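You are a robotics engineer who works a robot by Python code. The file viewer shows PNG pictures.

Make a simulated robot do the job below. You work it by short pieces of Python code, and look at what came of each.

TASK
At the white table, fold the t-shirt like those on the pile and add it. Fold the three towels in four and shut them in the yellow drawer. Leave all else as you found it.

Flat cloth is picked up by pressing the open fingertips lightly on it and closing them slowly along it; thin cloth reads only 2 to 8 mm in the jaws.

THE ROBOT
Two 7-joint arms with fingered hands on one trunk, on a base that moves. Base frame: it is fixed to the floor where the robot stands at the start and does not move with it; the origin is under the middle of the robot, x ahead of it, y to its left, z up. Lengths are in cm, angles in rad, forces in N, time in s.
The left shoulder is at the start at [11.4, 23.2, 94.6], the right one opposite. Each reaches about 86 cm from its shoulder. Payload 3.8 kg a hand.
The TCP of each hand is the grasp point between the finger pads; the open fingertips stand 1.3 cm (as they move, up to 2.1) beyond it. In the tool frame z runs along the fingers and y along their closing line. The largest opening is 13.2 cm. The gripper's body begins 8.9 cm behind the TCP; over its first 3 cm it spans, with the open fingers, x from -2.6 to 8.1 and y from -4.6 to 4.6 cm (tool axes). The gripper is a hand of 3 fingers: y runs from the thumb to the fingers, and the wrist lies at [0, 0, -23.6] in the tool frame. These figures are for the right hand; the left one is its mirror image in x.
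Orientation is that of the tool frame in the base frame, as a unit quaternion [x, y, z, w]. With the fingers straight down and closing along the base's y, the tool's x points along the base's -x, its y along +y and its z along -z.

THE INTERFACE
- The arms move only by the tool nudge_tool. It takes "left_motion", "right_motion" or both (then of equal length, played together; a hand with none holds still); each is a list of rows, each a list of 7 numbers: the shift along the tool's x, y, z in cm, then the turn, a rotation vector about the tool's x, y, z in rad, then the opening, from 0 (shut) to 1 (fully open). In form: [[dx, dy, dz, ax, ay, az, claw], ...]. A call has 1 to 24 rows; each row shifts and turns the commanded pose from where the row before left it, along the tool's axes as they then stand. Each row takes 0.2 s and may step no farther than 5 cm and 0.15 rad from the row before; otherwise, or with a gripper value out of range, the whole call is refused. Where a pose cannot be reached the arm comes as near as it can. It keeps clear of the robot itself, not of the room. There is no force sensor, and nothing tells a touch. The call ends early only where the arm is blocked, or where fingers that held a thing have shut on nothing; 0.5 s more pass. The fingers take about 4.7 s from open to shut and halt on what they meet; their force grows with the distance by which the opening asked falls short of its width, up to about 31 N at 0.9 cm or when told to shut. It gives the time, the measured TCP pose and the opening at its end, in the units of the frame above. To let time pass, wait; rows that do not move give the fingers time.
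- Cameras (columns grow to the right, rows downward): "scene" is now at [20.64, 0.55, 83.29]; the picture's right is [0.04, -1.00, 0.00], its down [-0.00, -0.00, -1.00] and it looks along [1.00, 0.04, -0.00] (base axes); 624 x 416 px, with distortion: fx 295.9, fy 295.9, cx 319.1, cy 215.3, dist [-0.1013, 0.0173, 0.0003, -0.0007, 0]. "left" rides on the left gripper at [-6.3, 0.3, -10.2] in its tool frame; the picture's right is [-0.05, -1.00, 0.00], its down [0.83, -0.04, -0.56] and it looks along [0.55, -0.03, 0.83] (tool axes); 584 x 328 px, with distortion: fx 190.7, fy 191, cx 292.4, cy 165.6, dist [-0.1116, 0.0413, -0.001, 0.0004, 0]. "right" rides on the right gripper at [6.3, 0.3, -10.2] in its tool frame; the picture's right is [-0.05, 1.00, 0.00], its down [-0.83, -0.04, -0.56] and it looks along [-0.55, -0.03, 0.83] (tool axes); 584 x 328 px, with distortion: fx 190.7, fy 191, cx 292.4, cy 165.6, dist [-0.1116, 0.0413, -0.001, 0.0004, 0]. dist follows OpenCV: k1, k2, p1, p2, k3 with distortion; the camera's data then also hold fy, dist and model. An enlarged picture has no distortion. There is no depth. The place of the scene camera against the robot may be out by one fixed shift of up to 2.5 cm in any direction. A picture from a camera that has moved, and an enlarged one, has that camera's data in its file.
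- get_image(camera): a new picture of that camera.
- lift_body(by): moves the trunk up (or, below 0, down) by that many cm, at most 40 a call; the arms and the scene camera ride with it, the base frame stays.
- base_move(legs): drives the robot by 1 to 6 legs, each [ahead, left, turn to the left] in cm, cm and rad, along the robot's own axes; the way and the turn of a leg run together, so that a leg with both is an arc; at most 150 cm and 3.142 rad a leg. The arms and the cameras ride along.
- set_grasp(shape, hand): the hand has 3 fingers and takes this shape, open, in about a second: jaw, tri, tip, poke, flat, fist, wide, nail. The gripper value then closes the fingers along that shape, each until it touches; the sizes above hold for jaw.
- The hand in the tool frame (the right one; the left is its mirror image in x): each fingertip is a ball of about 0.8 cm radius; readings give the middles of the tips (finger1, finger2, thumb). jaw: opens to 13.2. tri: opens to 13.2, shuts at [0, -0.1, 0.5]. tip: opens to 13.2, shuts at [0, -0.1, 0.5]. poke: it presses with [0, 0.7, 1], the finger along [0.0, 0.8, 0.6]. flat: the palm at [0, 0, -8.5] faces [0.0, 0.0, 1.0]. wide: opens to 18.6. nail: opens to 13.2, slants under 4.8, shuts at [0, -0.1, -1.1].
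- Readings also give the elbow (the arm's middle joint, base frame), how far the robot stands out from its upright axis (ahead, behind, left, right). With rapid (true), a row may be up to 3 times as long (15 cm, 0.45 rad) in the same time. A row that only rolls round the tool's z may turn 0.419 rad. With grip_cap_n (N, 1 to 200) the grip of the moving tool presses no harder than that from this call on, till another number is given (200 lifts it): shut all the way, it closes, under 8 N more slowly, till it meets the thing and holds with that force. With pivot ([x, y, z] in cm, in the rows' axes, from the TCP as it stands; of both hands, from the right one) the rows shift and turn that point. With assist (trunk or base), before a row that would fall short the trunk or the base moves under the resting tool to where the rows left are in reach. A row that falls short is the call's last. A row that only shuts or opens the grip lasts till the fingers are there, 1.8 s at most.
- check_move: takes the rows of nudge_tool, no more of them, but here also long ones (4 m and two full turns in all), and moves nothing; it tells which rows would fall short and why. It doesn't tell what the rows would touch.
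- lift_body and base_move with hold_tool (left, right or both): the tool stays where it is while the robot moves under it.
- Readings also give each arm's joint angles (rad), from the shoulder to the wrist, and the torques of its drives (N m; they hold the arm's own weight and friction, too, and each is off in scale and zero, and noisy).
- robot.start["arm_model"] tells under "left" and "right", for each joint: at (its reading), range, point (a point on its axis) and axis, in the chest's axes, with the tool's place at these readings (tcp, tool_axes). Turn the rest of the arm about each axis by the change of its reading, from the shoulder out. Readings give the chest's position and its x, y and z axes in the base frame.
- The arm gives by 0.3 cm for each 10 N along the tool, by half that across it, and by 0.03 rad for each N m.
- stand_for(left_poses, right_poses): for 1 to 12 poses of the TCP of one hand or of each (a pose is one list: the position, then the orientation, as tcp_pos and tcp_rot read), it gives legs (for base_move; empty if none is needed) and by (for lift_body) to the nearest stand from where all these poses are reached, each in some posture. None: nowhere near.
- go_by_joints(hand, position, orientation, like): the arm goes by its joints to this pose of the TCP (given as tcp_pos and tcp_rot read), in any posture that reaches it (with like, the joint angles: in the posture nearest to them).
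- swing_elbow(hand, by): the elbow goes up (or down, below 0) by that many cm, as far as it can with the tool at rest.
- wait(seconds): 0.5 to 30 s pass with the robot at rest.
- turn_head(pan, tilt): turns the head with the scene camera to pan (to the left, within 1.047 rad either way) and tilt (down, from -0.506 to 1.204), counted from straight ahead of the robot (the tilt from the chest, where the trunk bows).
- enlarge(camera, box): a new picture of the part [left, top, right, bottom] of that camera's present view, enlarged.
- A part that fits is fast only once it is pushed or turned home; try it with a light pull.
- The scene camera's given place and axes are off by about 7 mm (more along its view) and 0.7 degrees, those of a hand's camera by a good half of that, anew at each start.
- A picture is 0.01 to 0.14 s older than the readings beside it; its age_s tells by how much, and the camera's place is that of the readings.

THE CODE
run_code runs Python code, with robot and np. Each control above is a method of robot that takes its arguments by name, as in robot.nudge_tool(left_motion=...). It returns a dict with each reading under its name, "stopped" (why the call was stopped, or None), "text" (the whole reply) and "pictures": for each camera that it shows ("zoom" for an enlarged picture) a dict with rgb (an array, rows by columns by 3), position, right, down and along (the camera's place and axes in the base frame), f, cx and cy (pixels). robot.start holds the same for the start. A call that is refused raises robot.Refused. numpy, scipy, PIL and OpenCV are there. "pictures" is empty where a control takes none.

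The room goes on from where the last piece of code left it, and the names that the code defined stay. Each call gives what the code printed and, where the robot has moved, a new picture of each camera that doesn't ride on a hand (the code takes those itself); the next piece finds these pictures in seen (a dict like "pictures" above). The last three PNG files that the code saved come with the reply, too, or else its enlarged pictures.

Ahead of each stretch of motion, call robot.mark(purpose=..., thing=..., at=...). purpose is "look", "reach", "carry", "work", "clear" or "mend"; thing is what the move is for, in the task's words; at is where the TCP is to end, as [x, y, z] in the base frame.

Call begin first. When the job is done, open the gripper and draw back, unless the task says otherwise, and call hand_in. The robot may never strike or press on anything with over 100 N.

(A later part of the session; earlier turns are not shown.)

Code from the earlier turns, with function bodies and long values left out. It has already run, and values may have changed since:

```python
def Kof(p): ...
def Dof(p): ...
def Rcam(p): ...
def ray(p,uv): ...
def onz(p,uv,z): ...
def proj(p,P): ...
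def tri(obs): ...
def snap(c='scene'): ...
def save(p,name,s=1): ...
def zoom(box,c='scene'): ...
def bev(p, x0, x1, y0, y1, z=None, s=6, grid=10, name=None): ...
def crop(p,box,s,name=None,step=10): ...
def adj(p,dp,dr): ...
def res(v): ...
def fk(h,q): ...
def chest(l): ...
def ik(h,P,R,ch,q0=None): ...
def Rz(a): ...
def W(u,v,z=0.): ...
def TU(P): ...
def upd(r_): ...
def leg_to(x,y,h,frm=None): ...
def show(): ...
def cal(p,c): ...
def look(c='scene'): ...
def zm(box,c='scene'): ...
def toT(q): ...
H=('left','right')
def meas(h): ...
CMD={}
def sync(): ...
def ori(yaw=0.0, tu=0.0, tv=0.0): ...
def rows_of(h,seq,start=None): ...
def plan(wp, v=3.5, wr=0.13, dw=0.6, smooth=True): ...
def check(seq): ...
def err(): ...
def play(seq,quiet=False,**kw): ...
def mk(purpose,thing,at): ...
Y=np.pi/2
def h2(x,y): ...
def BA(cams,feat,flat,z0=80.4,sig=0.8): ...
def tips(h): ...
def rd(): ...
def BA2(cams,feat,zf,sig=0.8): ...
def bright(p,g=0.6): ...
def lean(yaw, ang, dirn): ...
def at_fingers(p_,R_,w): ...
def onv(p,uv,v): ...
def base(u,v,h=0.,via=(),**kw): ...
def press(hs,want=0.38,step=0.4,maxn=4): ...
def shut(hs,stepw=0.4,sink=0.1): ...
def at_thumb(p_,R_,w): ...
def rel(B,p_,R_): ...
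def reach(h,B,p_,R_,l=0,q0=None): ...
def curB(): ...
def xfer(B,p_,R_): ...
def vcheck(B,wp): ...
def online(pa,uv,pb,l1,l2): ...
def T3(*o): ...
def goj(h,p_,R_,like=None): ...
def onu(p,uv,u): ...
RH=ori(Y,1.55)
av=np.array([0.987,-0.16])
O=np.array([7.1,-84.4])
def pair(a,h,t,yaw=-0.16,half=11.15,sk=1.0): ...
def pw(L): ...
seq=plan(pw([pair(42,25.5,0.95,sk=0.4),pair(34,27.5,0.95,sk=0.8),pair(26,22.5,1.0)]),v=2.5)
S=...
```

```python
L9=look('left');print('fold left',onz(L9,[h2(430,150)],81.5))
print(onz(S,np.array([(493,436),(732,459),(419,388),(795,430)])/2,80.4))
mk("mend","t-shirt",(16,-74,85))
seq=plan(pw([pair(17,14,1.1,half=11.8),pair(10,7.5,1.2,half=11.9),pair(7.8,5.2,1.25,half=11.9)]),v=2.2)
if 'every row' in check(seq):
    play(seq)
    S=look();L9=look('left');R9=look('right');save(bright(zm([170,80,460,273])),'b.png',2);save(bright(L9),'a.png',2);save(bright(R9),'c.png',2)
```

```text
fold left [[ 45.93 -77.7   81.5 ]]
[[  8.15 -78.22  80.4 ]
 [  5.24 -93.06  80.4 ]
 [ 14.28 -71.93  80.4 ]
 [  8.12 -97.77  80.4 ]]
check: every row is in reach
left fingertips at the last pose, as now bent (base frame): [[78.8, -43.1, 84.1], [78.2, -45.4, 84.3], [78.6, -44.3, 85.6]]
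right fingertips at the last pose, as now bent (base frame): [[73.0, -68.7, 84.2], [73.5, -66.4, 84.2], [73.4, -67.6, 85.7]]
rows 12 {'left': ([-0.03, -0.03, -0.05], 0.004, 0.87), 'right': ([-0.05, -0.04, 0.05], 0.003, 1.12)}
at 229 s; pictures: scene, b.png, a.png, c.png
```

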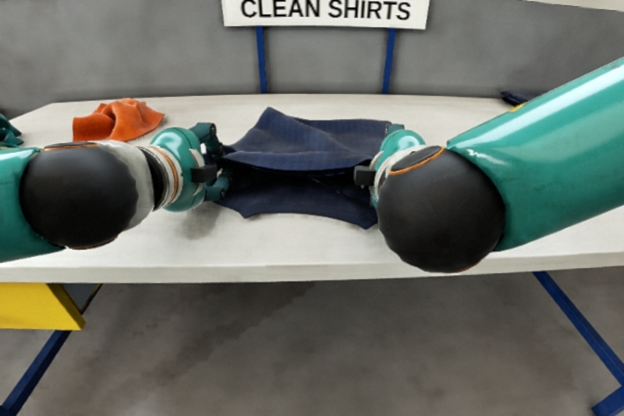

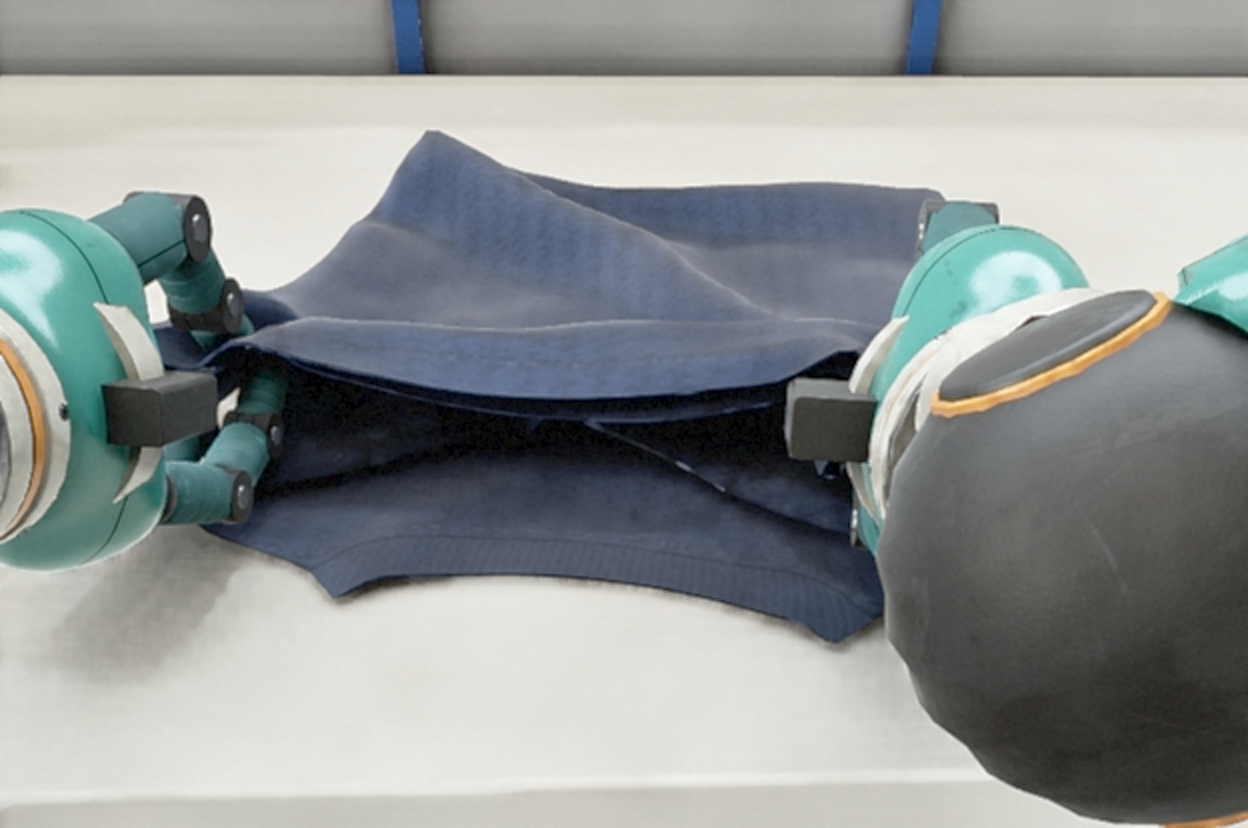

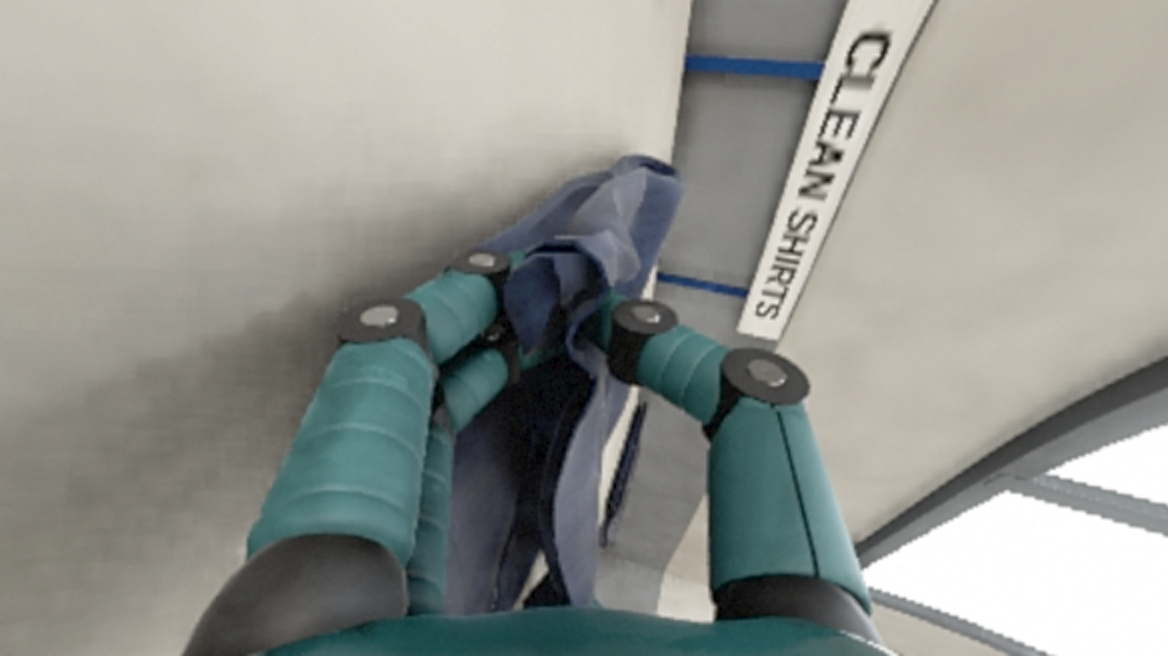

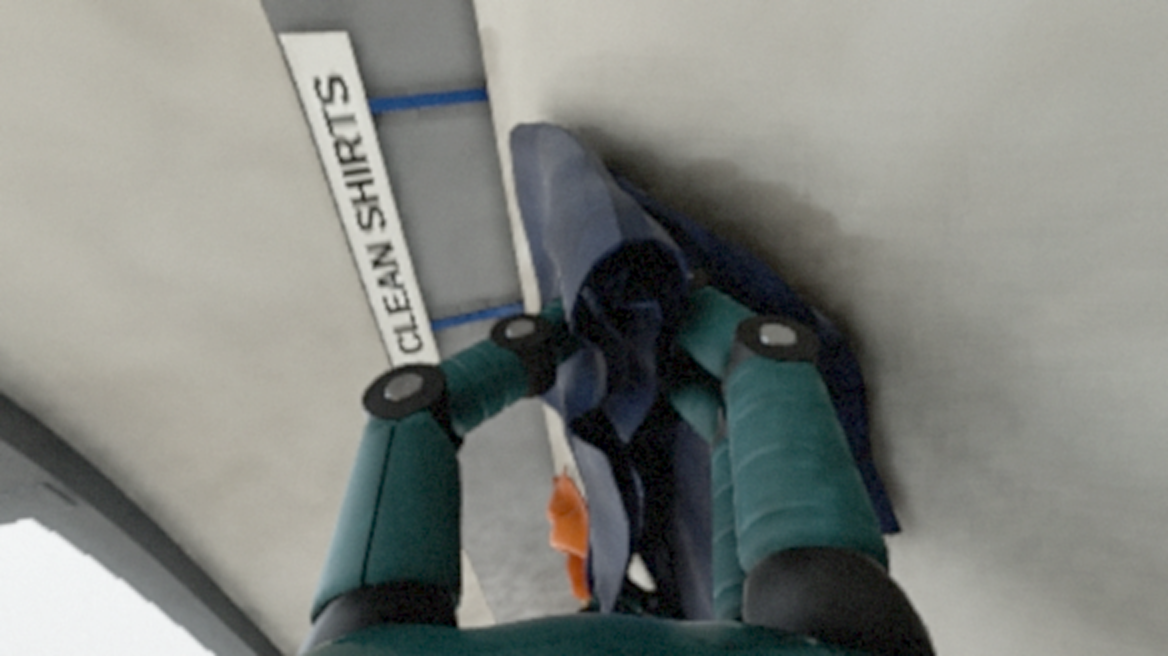

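```python
l_,_=pair(5.3,5.2,1.25,half=12.1);_,r_2=pair(6.6,5.2,1.25,half=11.9)
play(plan({'left':[l_],'right':[r_2]},v=1.0))
S=look();L9=look('left');Zs=zm([170,80,460,273]);save(bright(Zs),'b.png',2);save(bright(zm([220,50,380,190],'left')),'a.png',2)
```

```text
rows 3 {'left': ([0.02, 0.04, 0.0], 0.004, 0.87), 'right': ([-0.05, -0.02, 0.0], 0.002, 1.12)}
at 231 s; pictures: scene, b.png, a.png
```

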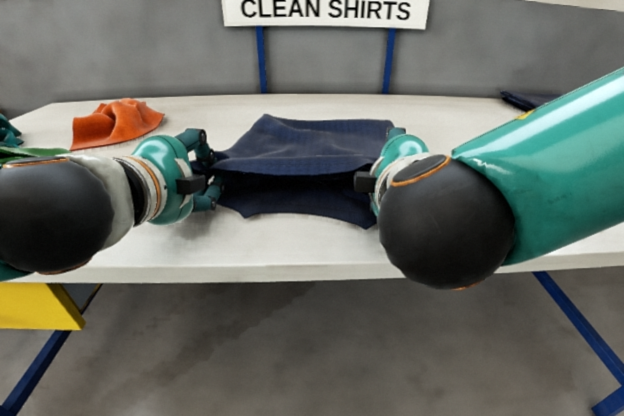

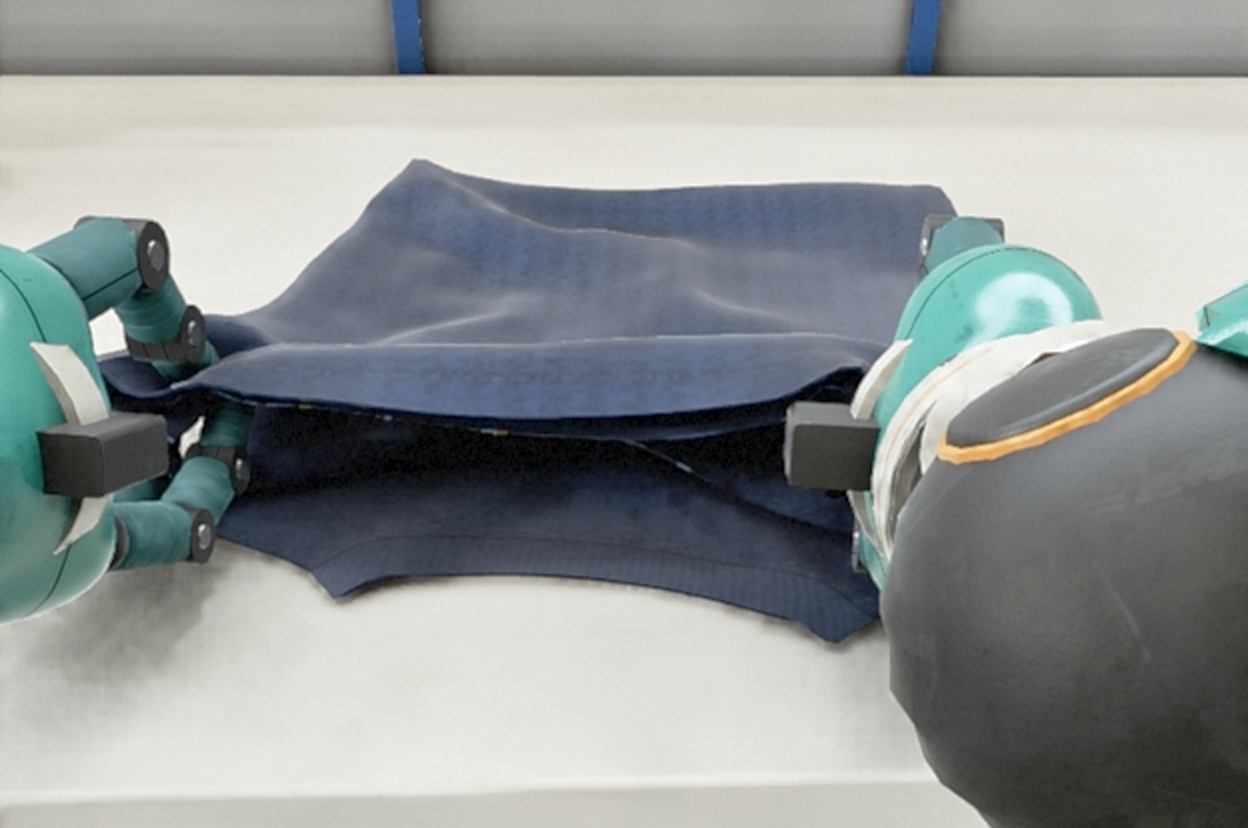

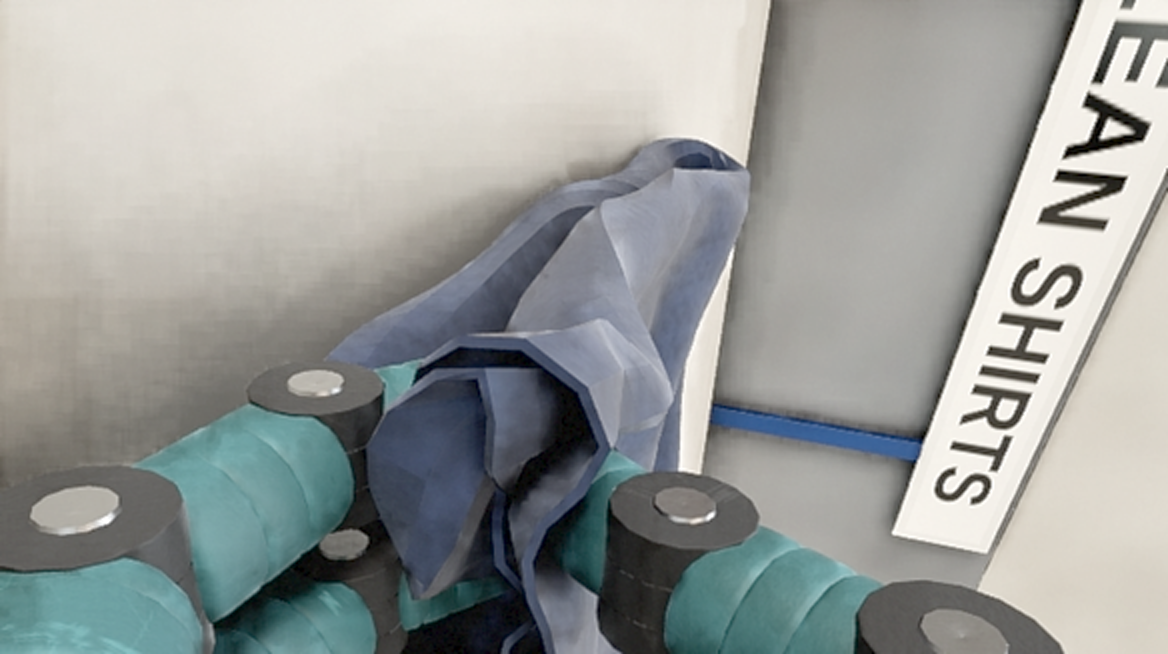

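```python
mk("clear","t-shirt",(12,-73,94))
def rel_wp(h,da,z,t,w): return ((*(CMD[h][0][:2]+da*av),z),Rz(-0.16)@ori(Y,t),w)
seq=plan({h:[rel_wp(h,0,85.6,1.0,2.6),rel_wp(h,-2.0,85.0,0.55,4.0),rel_wp(h,-6.5,85.2,0.45,6.5),rel_wp(h,-5,91,0.3,9),rel_wp(h,4,94,0.1,11)] for h in H},v=[1.2,1.2,1.6,3,3.5],smooth=False)
if 'every row' in check(seq):
    play(seq)
    S=look();L9=look('left');R9=look('right');Zs=zm([170,80,460,273]);save(bright(Zs),'b.png',2);save(bright(L9),'a.png',2);save(bright(R9),'c.png',2)
```

```text
check: every row is in reach
left fingertips at the last pose, as now bent (base frame): [[79.3, -43.0, 93.5], [78.9, -45.4, 93.6], [80.4, -44.5, 94.0]]
right fingertips at the last pose, as now bent (base frame): [[74.8, -69.1, 93.6], [75.3, -66.8, 93.6], [76.5, -68.3, 94.1]]
rows 20 {'left': ([0.05, -0.04, -0.03], 0.003, 11.03), 'right': ([-0.0, -0.04, 0.05], 0.005, 10.92)}
at 235 s; pictures: scene, b.png, a.png, c.png
```

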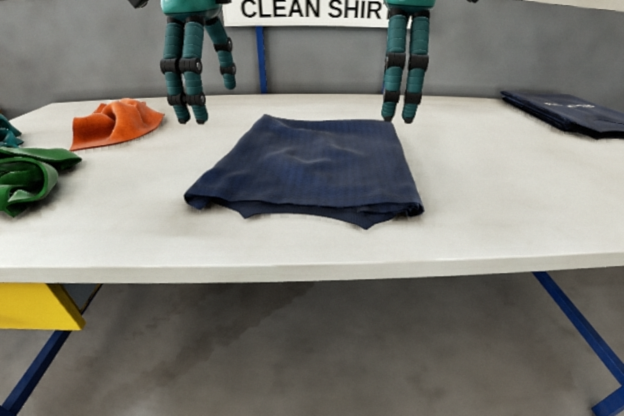

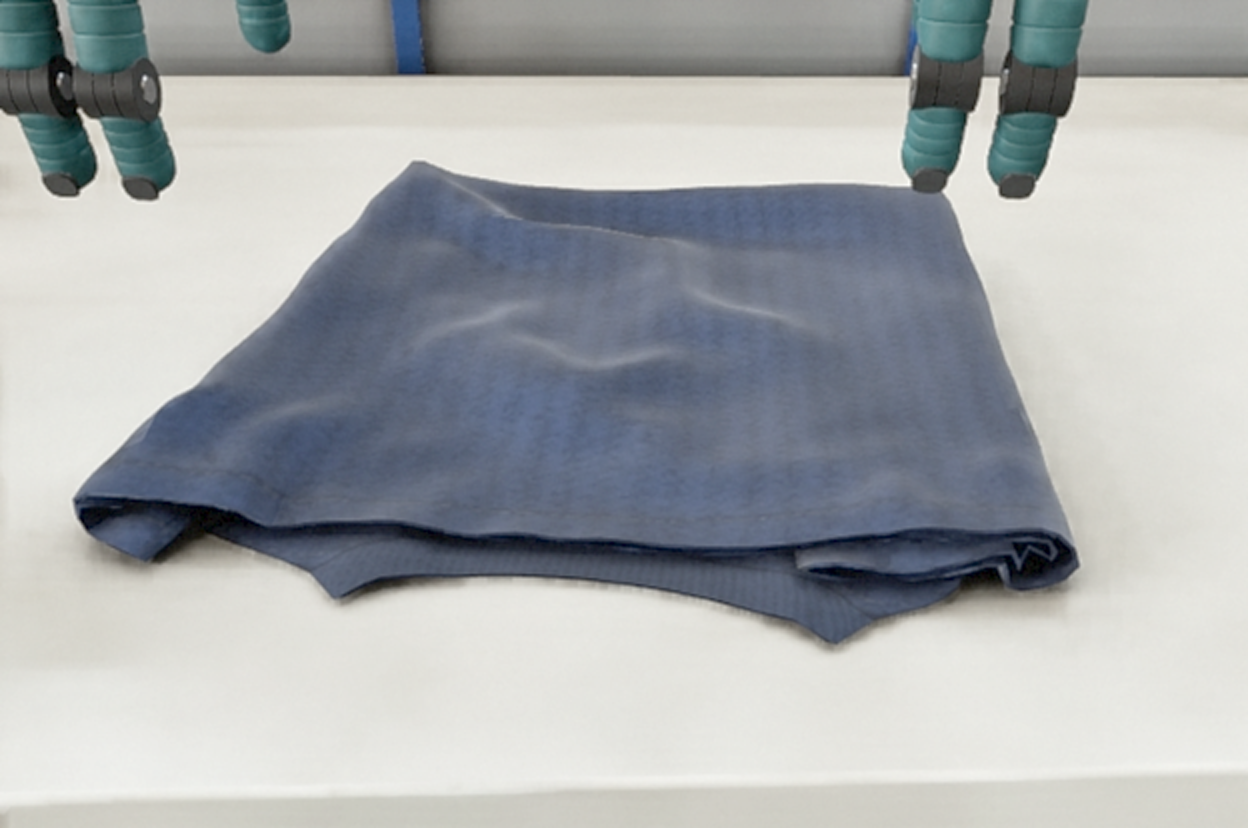

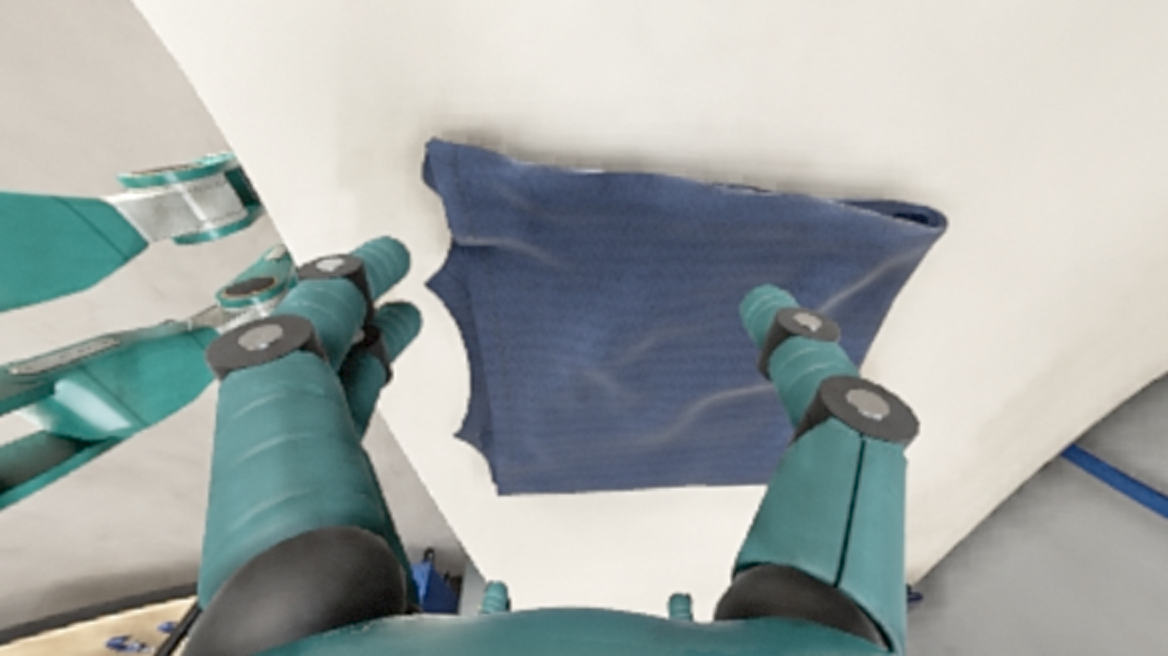

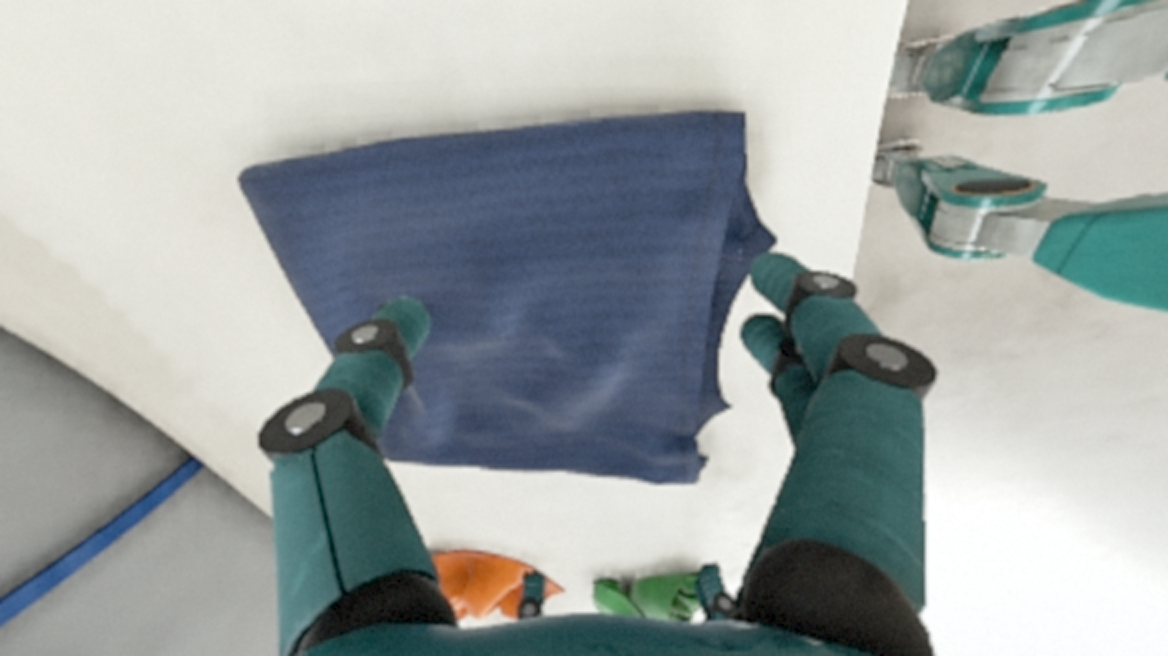

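```python
for n,o in [('hemL',((Zs,(76,500)),(L9,(430,141)),(R9,(697,481)))),('hemR',((Zs,(1078,565)),(L9,(498,494)),(R9,(745,113)))),('foldL',((Zs,(415,161)),(L9,(945,225)))),('foldR',((Zs,(940,190)),(R9,(243,176)))),('colL',((Zs,(336,600)),(L9,(427,286)),(R9,(731,406)))),('colR',((Zs,(836,645)),(L9,(455,435)),(R9,(776,240))))]:
    print(n,T3(*o))
save(bright(bev(L9,-5,55,-110,-60,s=12,grid=5,z=82)),'a.png');save(bright(bev(R9,-5,55,-110,-60,s=12,grid=5,z=82)),'b.png')
```

```text
hemL (array([ 11.64, -69.53,  81.56]), [0.2636049935789337, 0.09437389045027797, 0.2727469518743518])
hemR (array([   7.62, -101.24,   81.44]), [0.27208582190830666, 0.20229074561305094, 0.12862737398824517])
foldL (array([ 42.43, -77.48,  83.66]), [0.20815966827095925, 0.20815966827100885])
foldR (array([  37.2 , -104.16,   83.33]), [0.342832135423802, 0.34283213542379626])
colL (array([  8.15, -78.32,  80.12]), [0.31173076553293694, 0.2245359648966813, 0.16223764089057469])
colR (array([  5.42, -93.31,  80.17]), [0.1675360749893834, 0.19621157150279078, 0.1553569960740943])
at 235 s; pictures: a.png, b.png
```

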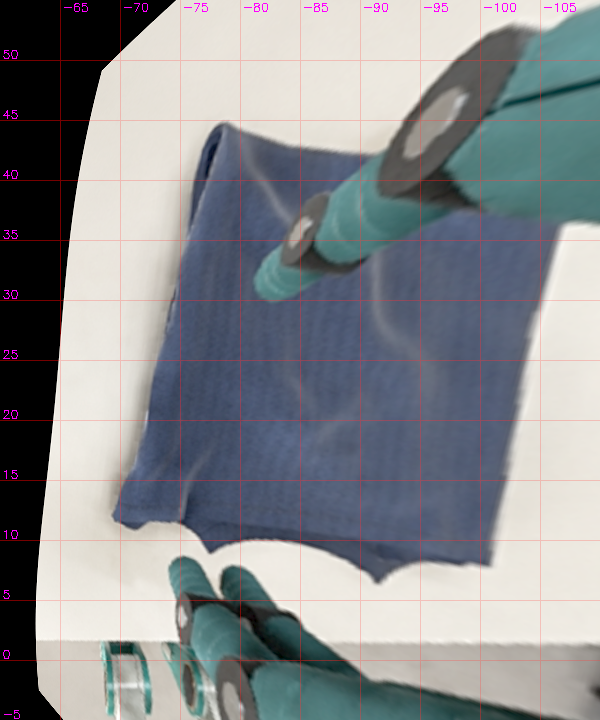

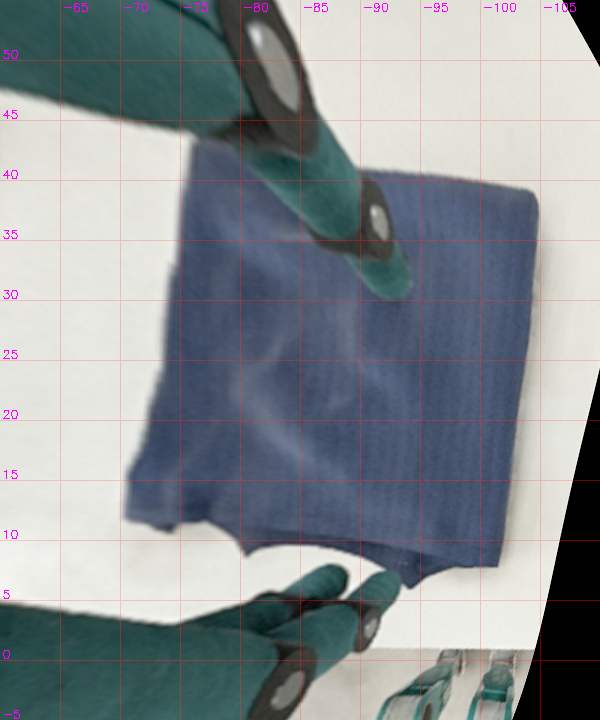

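```python
def pairpose(c,ang,z,half=10.0,w=12.5,t=0.):
    n_=np.array([-np.sin(ang),np.cos(ang)]);c=np.array(c)
    zl,zr=(z,z) if np.isscalar(z) else z
    return ((*(c+half*n_),zl),Rz(ang)@ori(Y,t),w),((*(c-half*n_),zr),Rz(ang)@ori(Y,t),w)
B=(-27,-88,0)
for a in(0.74,0.65,-0.65,-0.74):
    for c in((24,-88),(13,-88)):
        l_,r_2=pairpose(c,a,82.3)
        print(a,c,reach('left',B,l_[0],l_[1]),reach('right',B,r_2[0],r_2[1]))
```

```text
0.74 (24, -88) l e=0.0 tcp=[44.  7.] wrist=[ 44.   7. 106.] q7=-1.3 r e=2.6 tcp=[58. -7.] wrist=[ 58.  -7. 106.] q7=-3.0
0.74 (13, -88) l e=0.0 tcp=[33.  7.] wrist=[ 33.   7. 106.] q7=-1.0 r e=0.0 tcp=[47. -7.] wrist=[ 47.  -7. 106.] q7=-2.7
0.65 (24, -88) l e=0.0 tcp=[45.  8.] wrist=[ 45.   8. 106.] q7=-1.4 r e=1.0 tcp=[57. -8.] wrist=[ 57.  -8. 106.] q7=-3.0
0.65 (13, -88) l e=0.0 tcp=[34.  8.] wrist=[ 34.   8. 106.] q7=-1.1 r e=0.0 tcp=[46. -8.] wrist=[ 46.  -8. 106.] q7=-2.6
-0.65 (24, -88) l e=1.0 tcp=[57.  8.] wrist=[ 57.   8. 106.] q7=-3.0 r e=0.0 tcp=[45. -8.] wrist=[ 45.  -8. 106.] q7=-1.3
-0.65 (13, -88) l e=0.0 tcp=[46.  8.] wrist=[ 46.   8. 106.] q7=-2.7 r e=0.0 tcp=[34. -8.] wrist=[ 34.  -8. 106.] q7=-0.9
-0.74 (24, -88) l e=2.6 tcp=[58.  7.] wrist=[ 58.   7. 106.] q7=-3.0 r e=0.0 tcp=[44. -7.] wrist=[ 44.  -7. 106.] q7=-1.1
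-0.74 (13, -88) l e=0.0 tcp=[47.  7.] wrist=[ 47.   7. 106.] q7=-2.8 r e=0.0 tcp=[33. -7.] wrist=[ 33.  -7. 106.] q7=-0.8
at 235 s; pictures: none, as the robot has not moved
```

```python
mk("work","t-shirt",(17,-81,82.4))
base(-22.5,-88.3,0)
C0=np.array([23.8,-88.3])
def turn(c0,c1,a0,a1,zl=82.3,zr=81.95,hover=87.5):
    seq=plan(pw([pairpose(c0,a0,hover),pairpose(c0,a0,(zl+.3,zr+.3))]),v=[3.5,1.6],wr=.145)
    n=4;sq2=[pairpose(c0+(np.array(c1)-c0)*(i+1)/n,a0+(a1-a0)*(i+1)/n,(zl,zr)) for i in range(n)]
    t=check(plan(pw([pairpose(c0,a0,hover)]+sq2),v=4.5,wr=.145))
    if 'every row' not in t: return False
    play(seq);sync0={h:CMD[h] for h in H}
    press(H,want=0.24,step=0.3,maxn=3)
    zl,zr=CMD['left'][0][2],CMD['right'][0][2]
    play(plan(pw([pairpose(c0+(np.array(c1)-c0)*(i+1)/n,a0+(a1-a0)*(i+1)/n,(zl,zr)) for i in range(n)]),v=1.5,wr=.1))
    return True
print(turn(C0,(22,-88.3),0.72,-0.74))
S=look();save(bright(bev(S,-5,55,-115,-60,s=12,grid=5,z=82)),'a.png')
```

```text
base [-22.08 -87.86] 0.003
check: every row is in reach
left fingertips at the last pose, as now bent (base frame): [[86.6, -46.7, 81.6], [84.9, -48.4, 81.6], [94.6, -56.6, 81.7]]
right fingertips at the last pose, as now bent (base frame): [[70.5, -62.3, 81.3], [72.2, -60.6, 81.4], [80.2, -70.6, 81.5]]
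rows 12 {'left': ([0.07, 0.02, 0.01], 0.006, 12.46), 'right': ([0.05, -0.04, 0.04], 0.006, 12.24)}
 dz {'left': 0.01, 'right': 0.04} z {'left': 82.61, 'right': 82.29}
 dz {'left': 0.09, 'right': 0.08} z {'left': 82.39, 'right': 82.03}
 dz {'left': 0.16, 'right': 0.21} z {'left': 82.16, 'right': 81.86}
rows 15 {'left': ([0.12, 0.02, 0.33], 0.015, 12.45), 'right': ([0.03, -0.1, 0.14], 0.004, 12.39)}
True
at 246 s; pictures: scene, a.png
```

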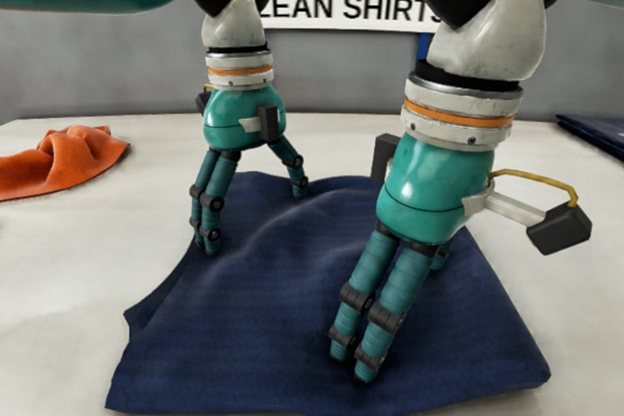

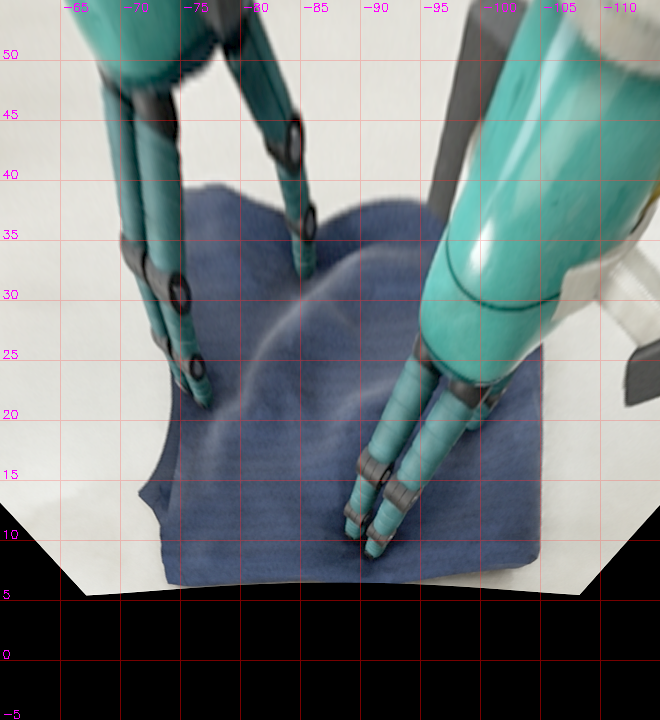

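```python
mk("work","t-shirt",(19,-81,82.3))
C1=np.array([22,-88.5])
play(plan(pw([pairpose(C1,-0.74,88),pairpose(C1+[4,0],0.2,89)]),v=3,wr=.145))
base(-26,-88.3,0)
S=look();save(bright(bev(S,-5,55,-115,-60,s=12,grid=5,z=82)),'b.png')
for a0,a1 in((0.74,-0.84),(0.70,-0.8),(0.66,-0.74)):
    if turn(C1,(12.0,-88.3),a0,a1): print(a0,a1);break
S=look();save(bright(bev(S,-5,55,-115,-60,s=12,grid=5,z=82)),'a.png')
```

```text
rows 9 {'left': ([0.09, -0.05, 0.02], 0.005, 12.43), 'right': ([0.02, -0.07, 0.0], 0.005, 12.4)}
base [-26.09 -88.84] 0.003
check: every row is in reach
left fingertips at the last pose, as now bent (base frame): [[77.2, -45.9, 81.8], [75.3, -47.3, 81.8], [85.1, -57.7, 81.9]]
right fingertips at the last pose, as now bent (base frame): [[59.7, -59.8, 81.4], [61.5, -58.3, 81.4], [69.4, -70.2, 81.6]]
rows 8 {'left': ([-0.03, 0.0, 0.09], 0.003, 12.43), 'right': ([-0.09, -0.03, 0.14], 0.003, 12.4)}
 dz {'left': 0.09, 'right': 0.14} z {'left': 82.69, 'right': 82.39}
 dz {'left': 0.12, 'right': 0.08} z {'left': 82.42, 'right': 82.33}
 dz {'left': 0.1, 'right': 0.11} z {'left': 82.4, 'right': 82.06}
rows 17 {'left': ([-0.07, 0.04, 0.33], 0.007, 12.22), 'right': ([-0.08, 0.0, 0.06], 0.006, 11.82)}
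0.74 -0.84
at 260 s; pictures: scene, b.png, a.png
```

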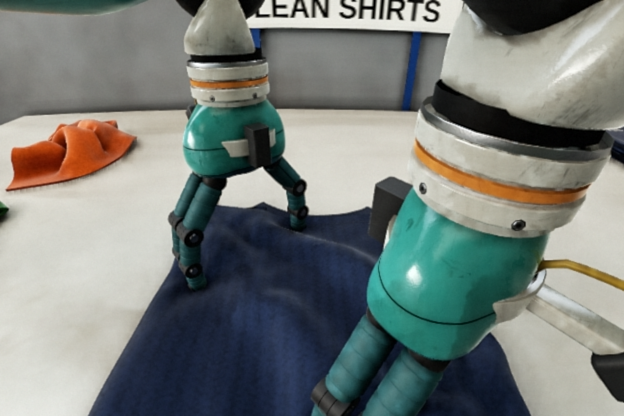

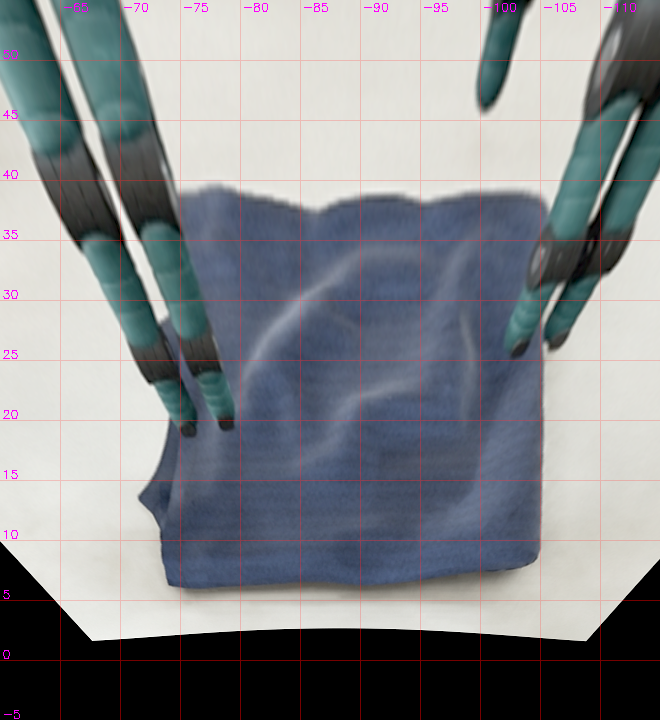

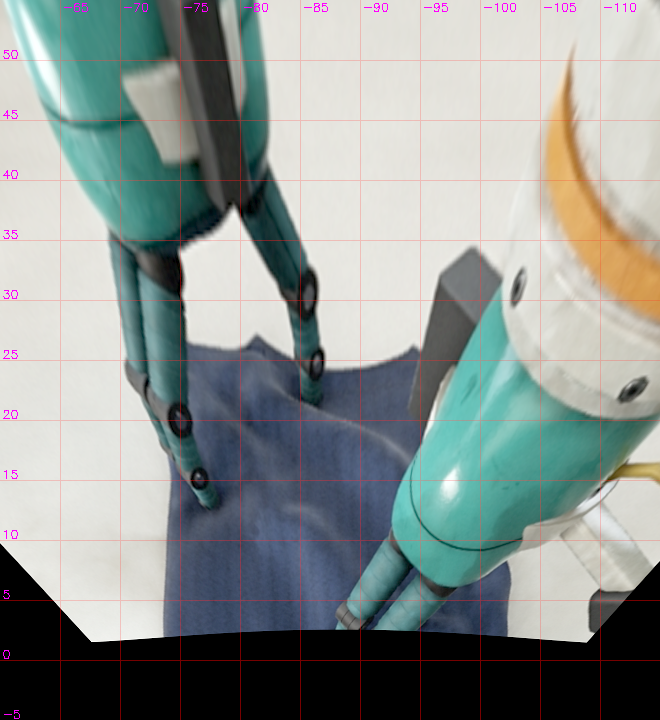

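```python
mk("reach","t-shirt",(-10,-77,80))
C2=np.array([12,-88.3])
play(plan(pw([pairpose(C2,-0.84,88),pairpose(C2+[8,0],-0.1,94,half=11,w=10,t=0.35)]),v=3.2,wr=.145))
base(-56,-87.8,0)
S=look();L9=look('left');R9=look('right');Zs=zm([170,100,460,293]);save(bright(Zs),'b.png',2)
RH=ori(Y,1.55)
seq=plan({'left':[((-12,-76.7,87),ori(Y,1.0),9),((-12,-76.7,80),RH,8)],'right':[((-12,-99,87),ori(Y,1.0),9),((-12,-99,80),RH,8)]},wr=.145)
if 'every row' in check(seq):
    play(seq)
    L10=look('left');R10=look('right');save(bright(L10),'a.png',2);save(bright(R10),'c.png',2)
```

```text
rows 8 {'left': ([-0.04, 0.01, 0.04], 0.006, 9.5), 'right': ([0.04, -0.09, 0.11], 0.006, 9.71)}
base [-55.82 -87.63] -0.005
check: every row is in reach
left fingertips at the last pose, as now bent (base frame): [[50.2, -44.2, 74.2], [50.0, -46.6, 74.2], [50.2, -45.4, 85.8]]
right fingertips at the last pose, as now bent (base frame): [[48.6, -68.8, 74.2], [48.8, -66.4, 74.2], [48.8, -67.7, 85.9]]
rows 9 {'left': ([0.04, -0.06, 0.01], 0.006, 8.05), 'right': ([-0.04, 0.02, 0.01], 0.002, 7.81)}
at 267 s; pictures: scene, b.png, a.png, c.png
```

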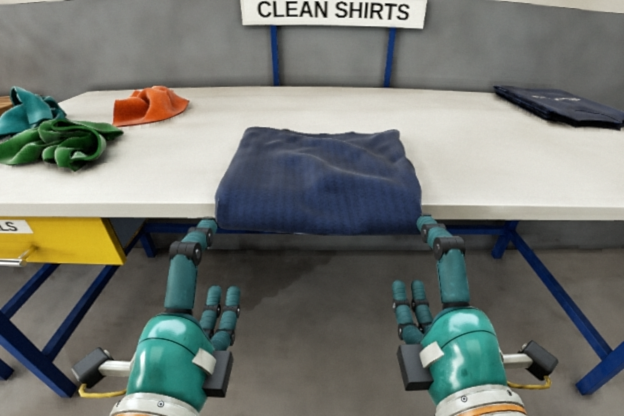

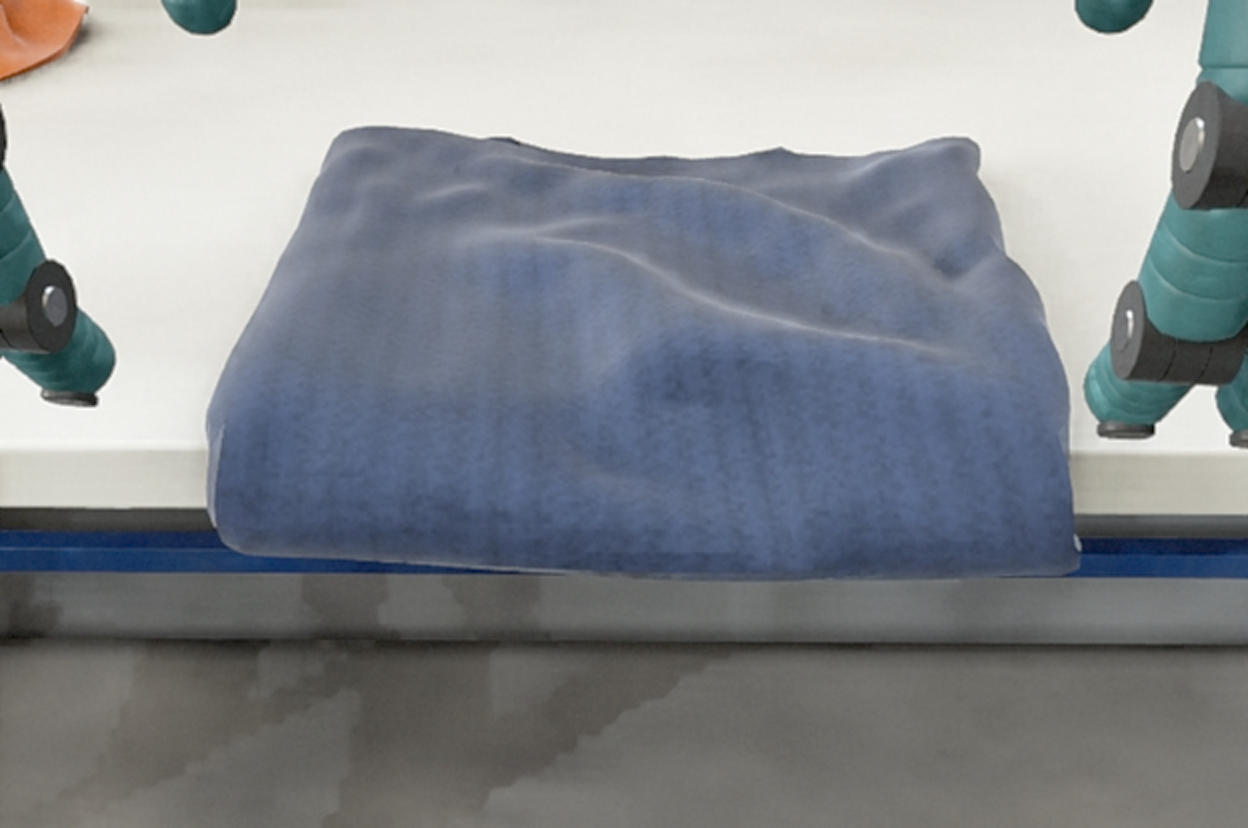

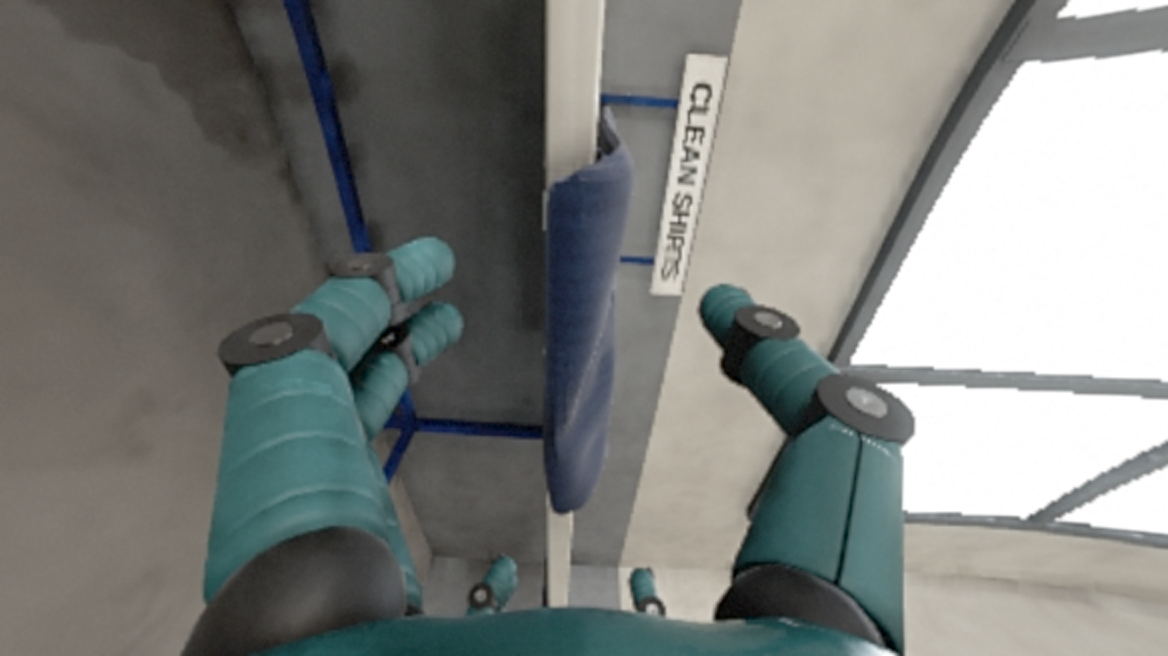

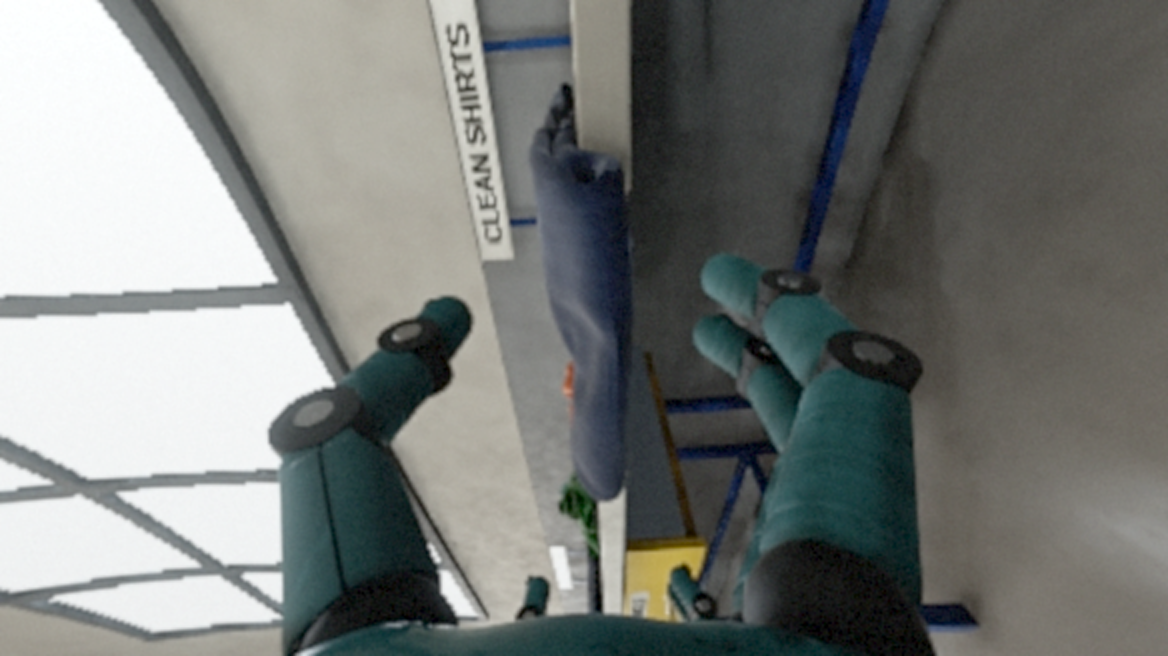

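```python
print(T3((Zs,(228,540)),(L10,(556,190)),(R10,(608,495))),T3((Zs,(1076,560)),(L10,(566,510)),(R10,(615,170))))
sync()
mk("reach","t-shirt",(-2,-77.3,80))
play(plan({'left':[((-1.9,-77.3,80),RH,8)],'right':[((-2.1,-98.5,80),RH,8)]},v=2.5))
mk("work","t-shirt",(-3,-77.3,80.7))
seq=plan({'left':[((-2.3,-77.3,80.4),None,3.5),((-2.9,-77.3,80.8),None,0)],'right':[((-2.5,-98.5,80.4),None,3.5),((-3.1,-98.5,80.8),None,0)]},dw=0.52,smooth=False)
for h in H: seq[h]+= [seq[h][-1]]
play(seq);rd()
save(bright(zm([180,60,400,220],'left')),'b.png',1.5);save(bright(zm([180,60,400,220],'right')),'c.png',1.5)
```

```text
(array([ -3.6 , -74.89,  78.82]), [0.2838988610679271, 0.3687139775571161, 0.42525499099247777]) (array([  -4.2 , -101.63,   78.86]), [0.3299755877678422, 0.7078230782414607, 0.43503962220010683])
rows 5 {'left': ([0.02, 0.16, -0.06], 0.011, 8.05), 'right': ([0.02, 0.01, 0.0], 0.002, 7.9)}
rows 17 {'left': ([-0.04, 0.06, -0.1], 0.01, 1.6), 'right': ([-0.02, 0.08, -0.07], 0.002, 1.4)}
  left dz -0.1 w 1.6 tips [ 1.26  0.29  1.31  0.36 -0.97  0.14] tq [11.64, 3.51, 4.48, 2.32, -0.82, -0.31, -0.05]
  right dz -0.07 w 1.4 tips [ 1.18  0.29  1.12  0.26 -0.92  0.06] tq [12.91, 4.25, 4.12, 2.01, -0.69, -0.73, -0.06]
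at 274 s; pictures: scene, b.png, c.png
```

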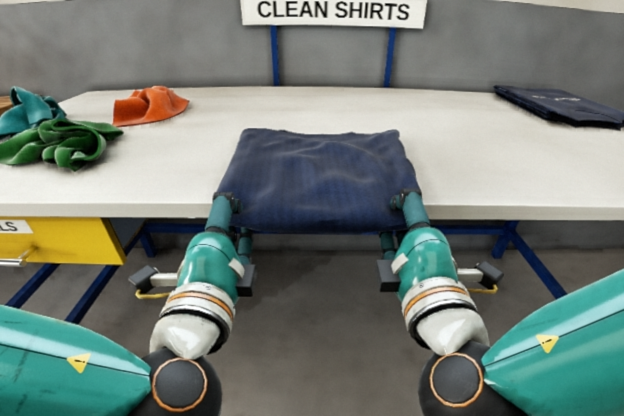

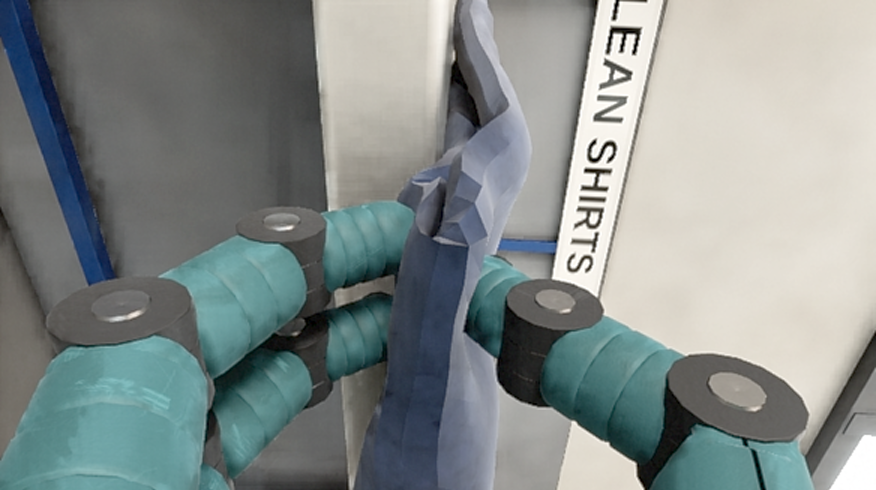

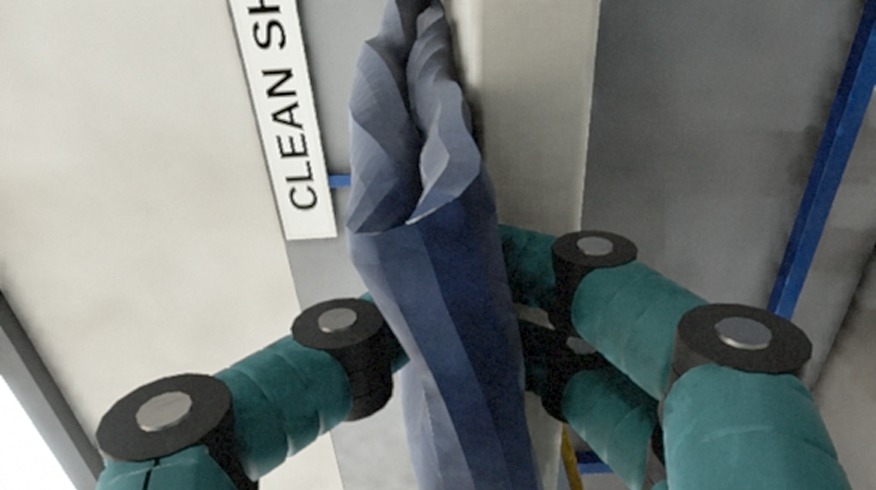

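```python
mk("carry","t-shirt",(-5,-77.3,116))
seq=plan({'left':[((-2.5,-77.2,87),ori(Y,1.25)),((-1,-77.1,102),ori(Y,0.7)),((-1,-77.1,116),ori(Y,0.45))],'right':[((-2.6,-98.6,87),ori(Y,1.25)),((-1,-98.7,102),ori(Y,0.7)),((-1,-98.7,116),ori(Y,0.45))]},v=3.0)
if 'every row' in check(seq):
    play(seq)
    save(bright(look()),'a.png',2)
    mk("carry","t-shirt",(-3,-154,116))
    base(-57,-164.5,0);show()
    S=look();L9=look('left');R9=look('right');save(bright(R9),'b.png',2)
```

```text
check: every row is in reach
left fingertips at the last pose, as now bent (base frame): [[59.7, -45.1, 115.2], [59.5, -47.5, 115.1], [61.5, -46.4, 116.3]]
right fingertips at the last pose, as now bent (base frame): [[58.5, -69.1, 115.2], [58.6, -66.7, 115.2], [60.3, -68.0, 116.3]]
rows 13 {'left': ([-0.05, 0.05, -0.1], 0.005, 1.43), 'right': ([0.12, 0.06, -0.04], 0.004, 1.12)}
base [ -56.41 -163.9 ] 0.023
left T [  -1.68 -152.31  115.92] rot [-0.677, 0.701, -0.159, 0.157] w 1.43 q [1.723, 0.833, -0.963, 1.609, 1.335, -1.737, -2.044]
right T [  -1.04 -173.84  115.96] rot [-0.677, 0.702, -0.16, 0.154] w 1.12 q [1.902, 0.916, -1.251, 1.602, 1.51, -1.534, -2.037]
base [0.06, -129.72, -0.037] [ -56.41 -163.9     0.  ] trunk [-48.1, 0.0] clock 285.1
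at 286 s; pictures: scene, a.png, b.png
```

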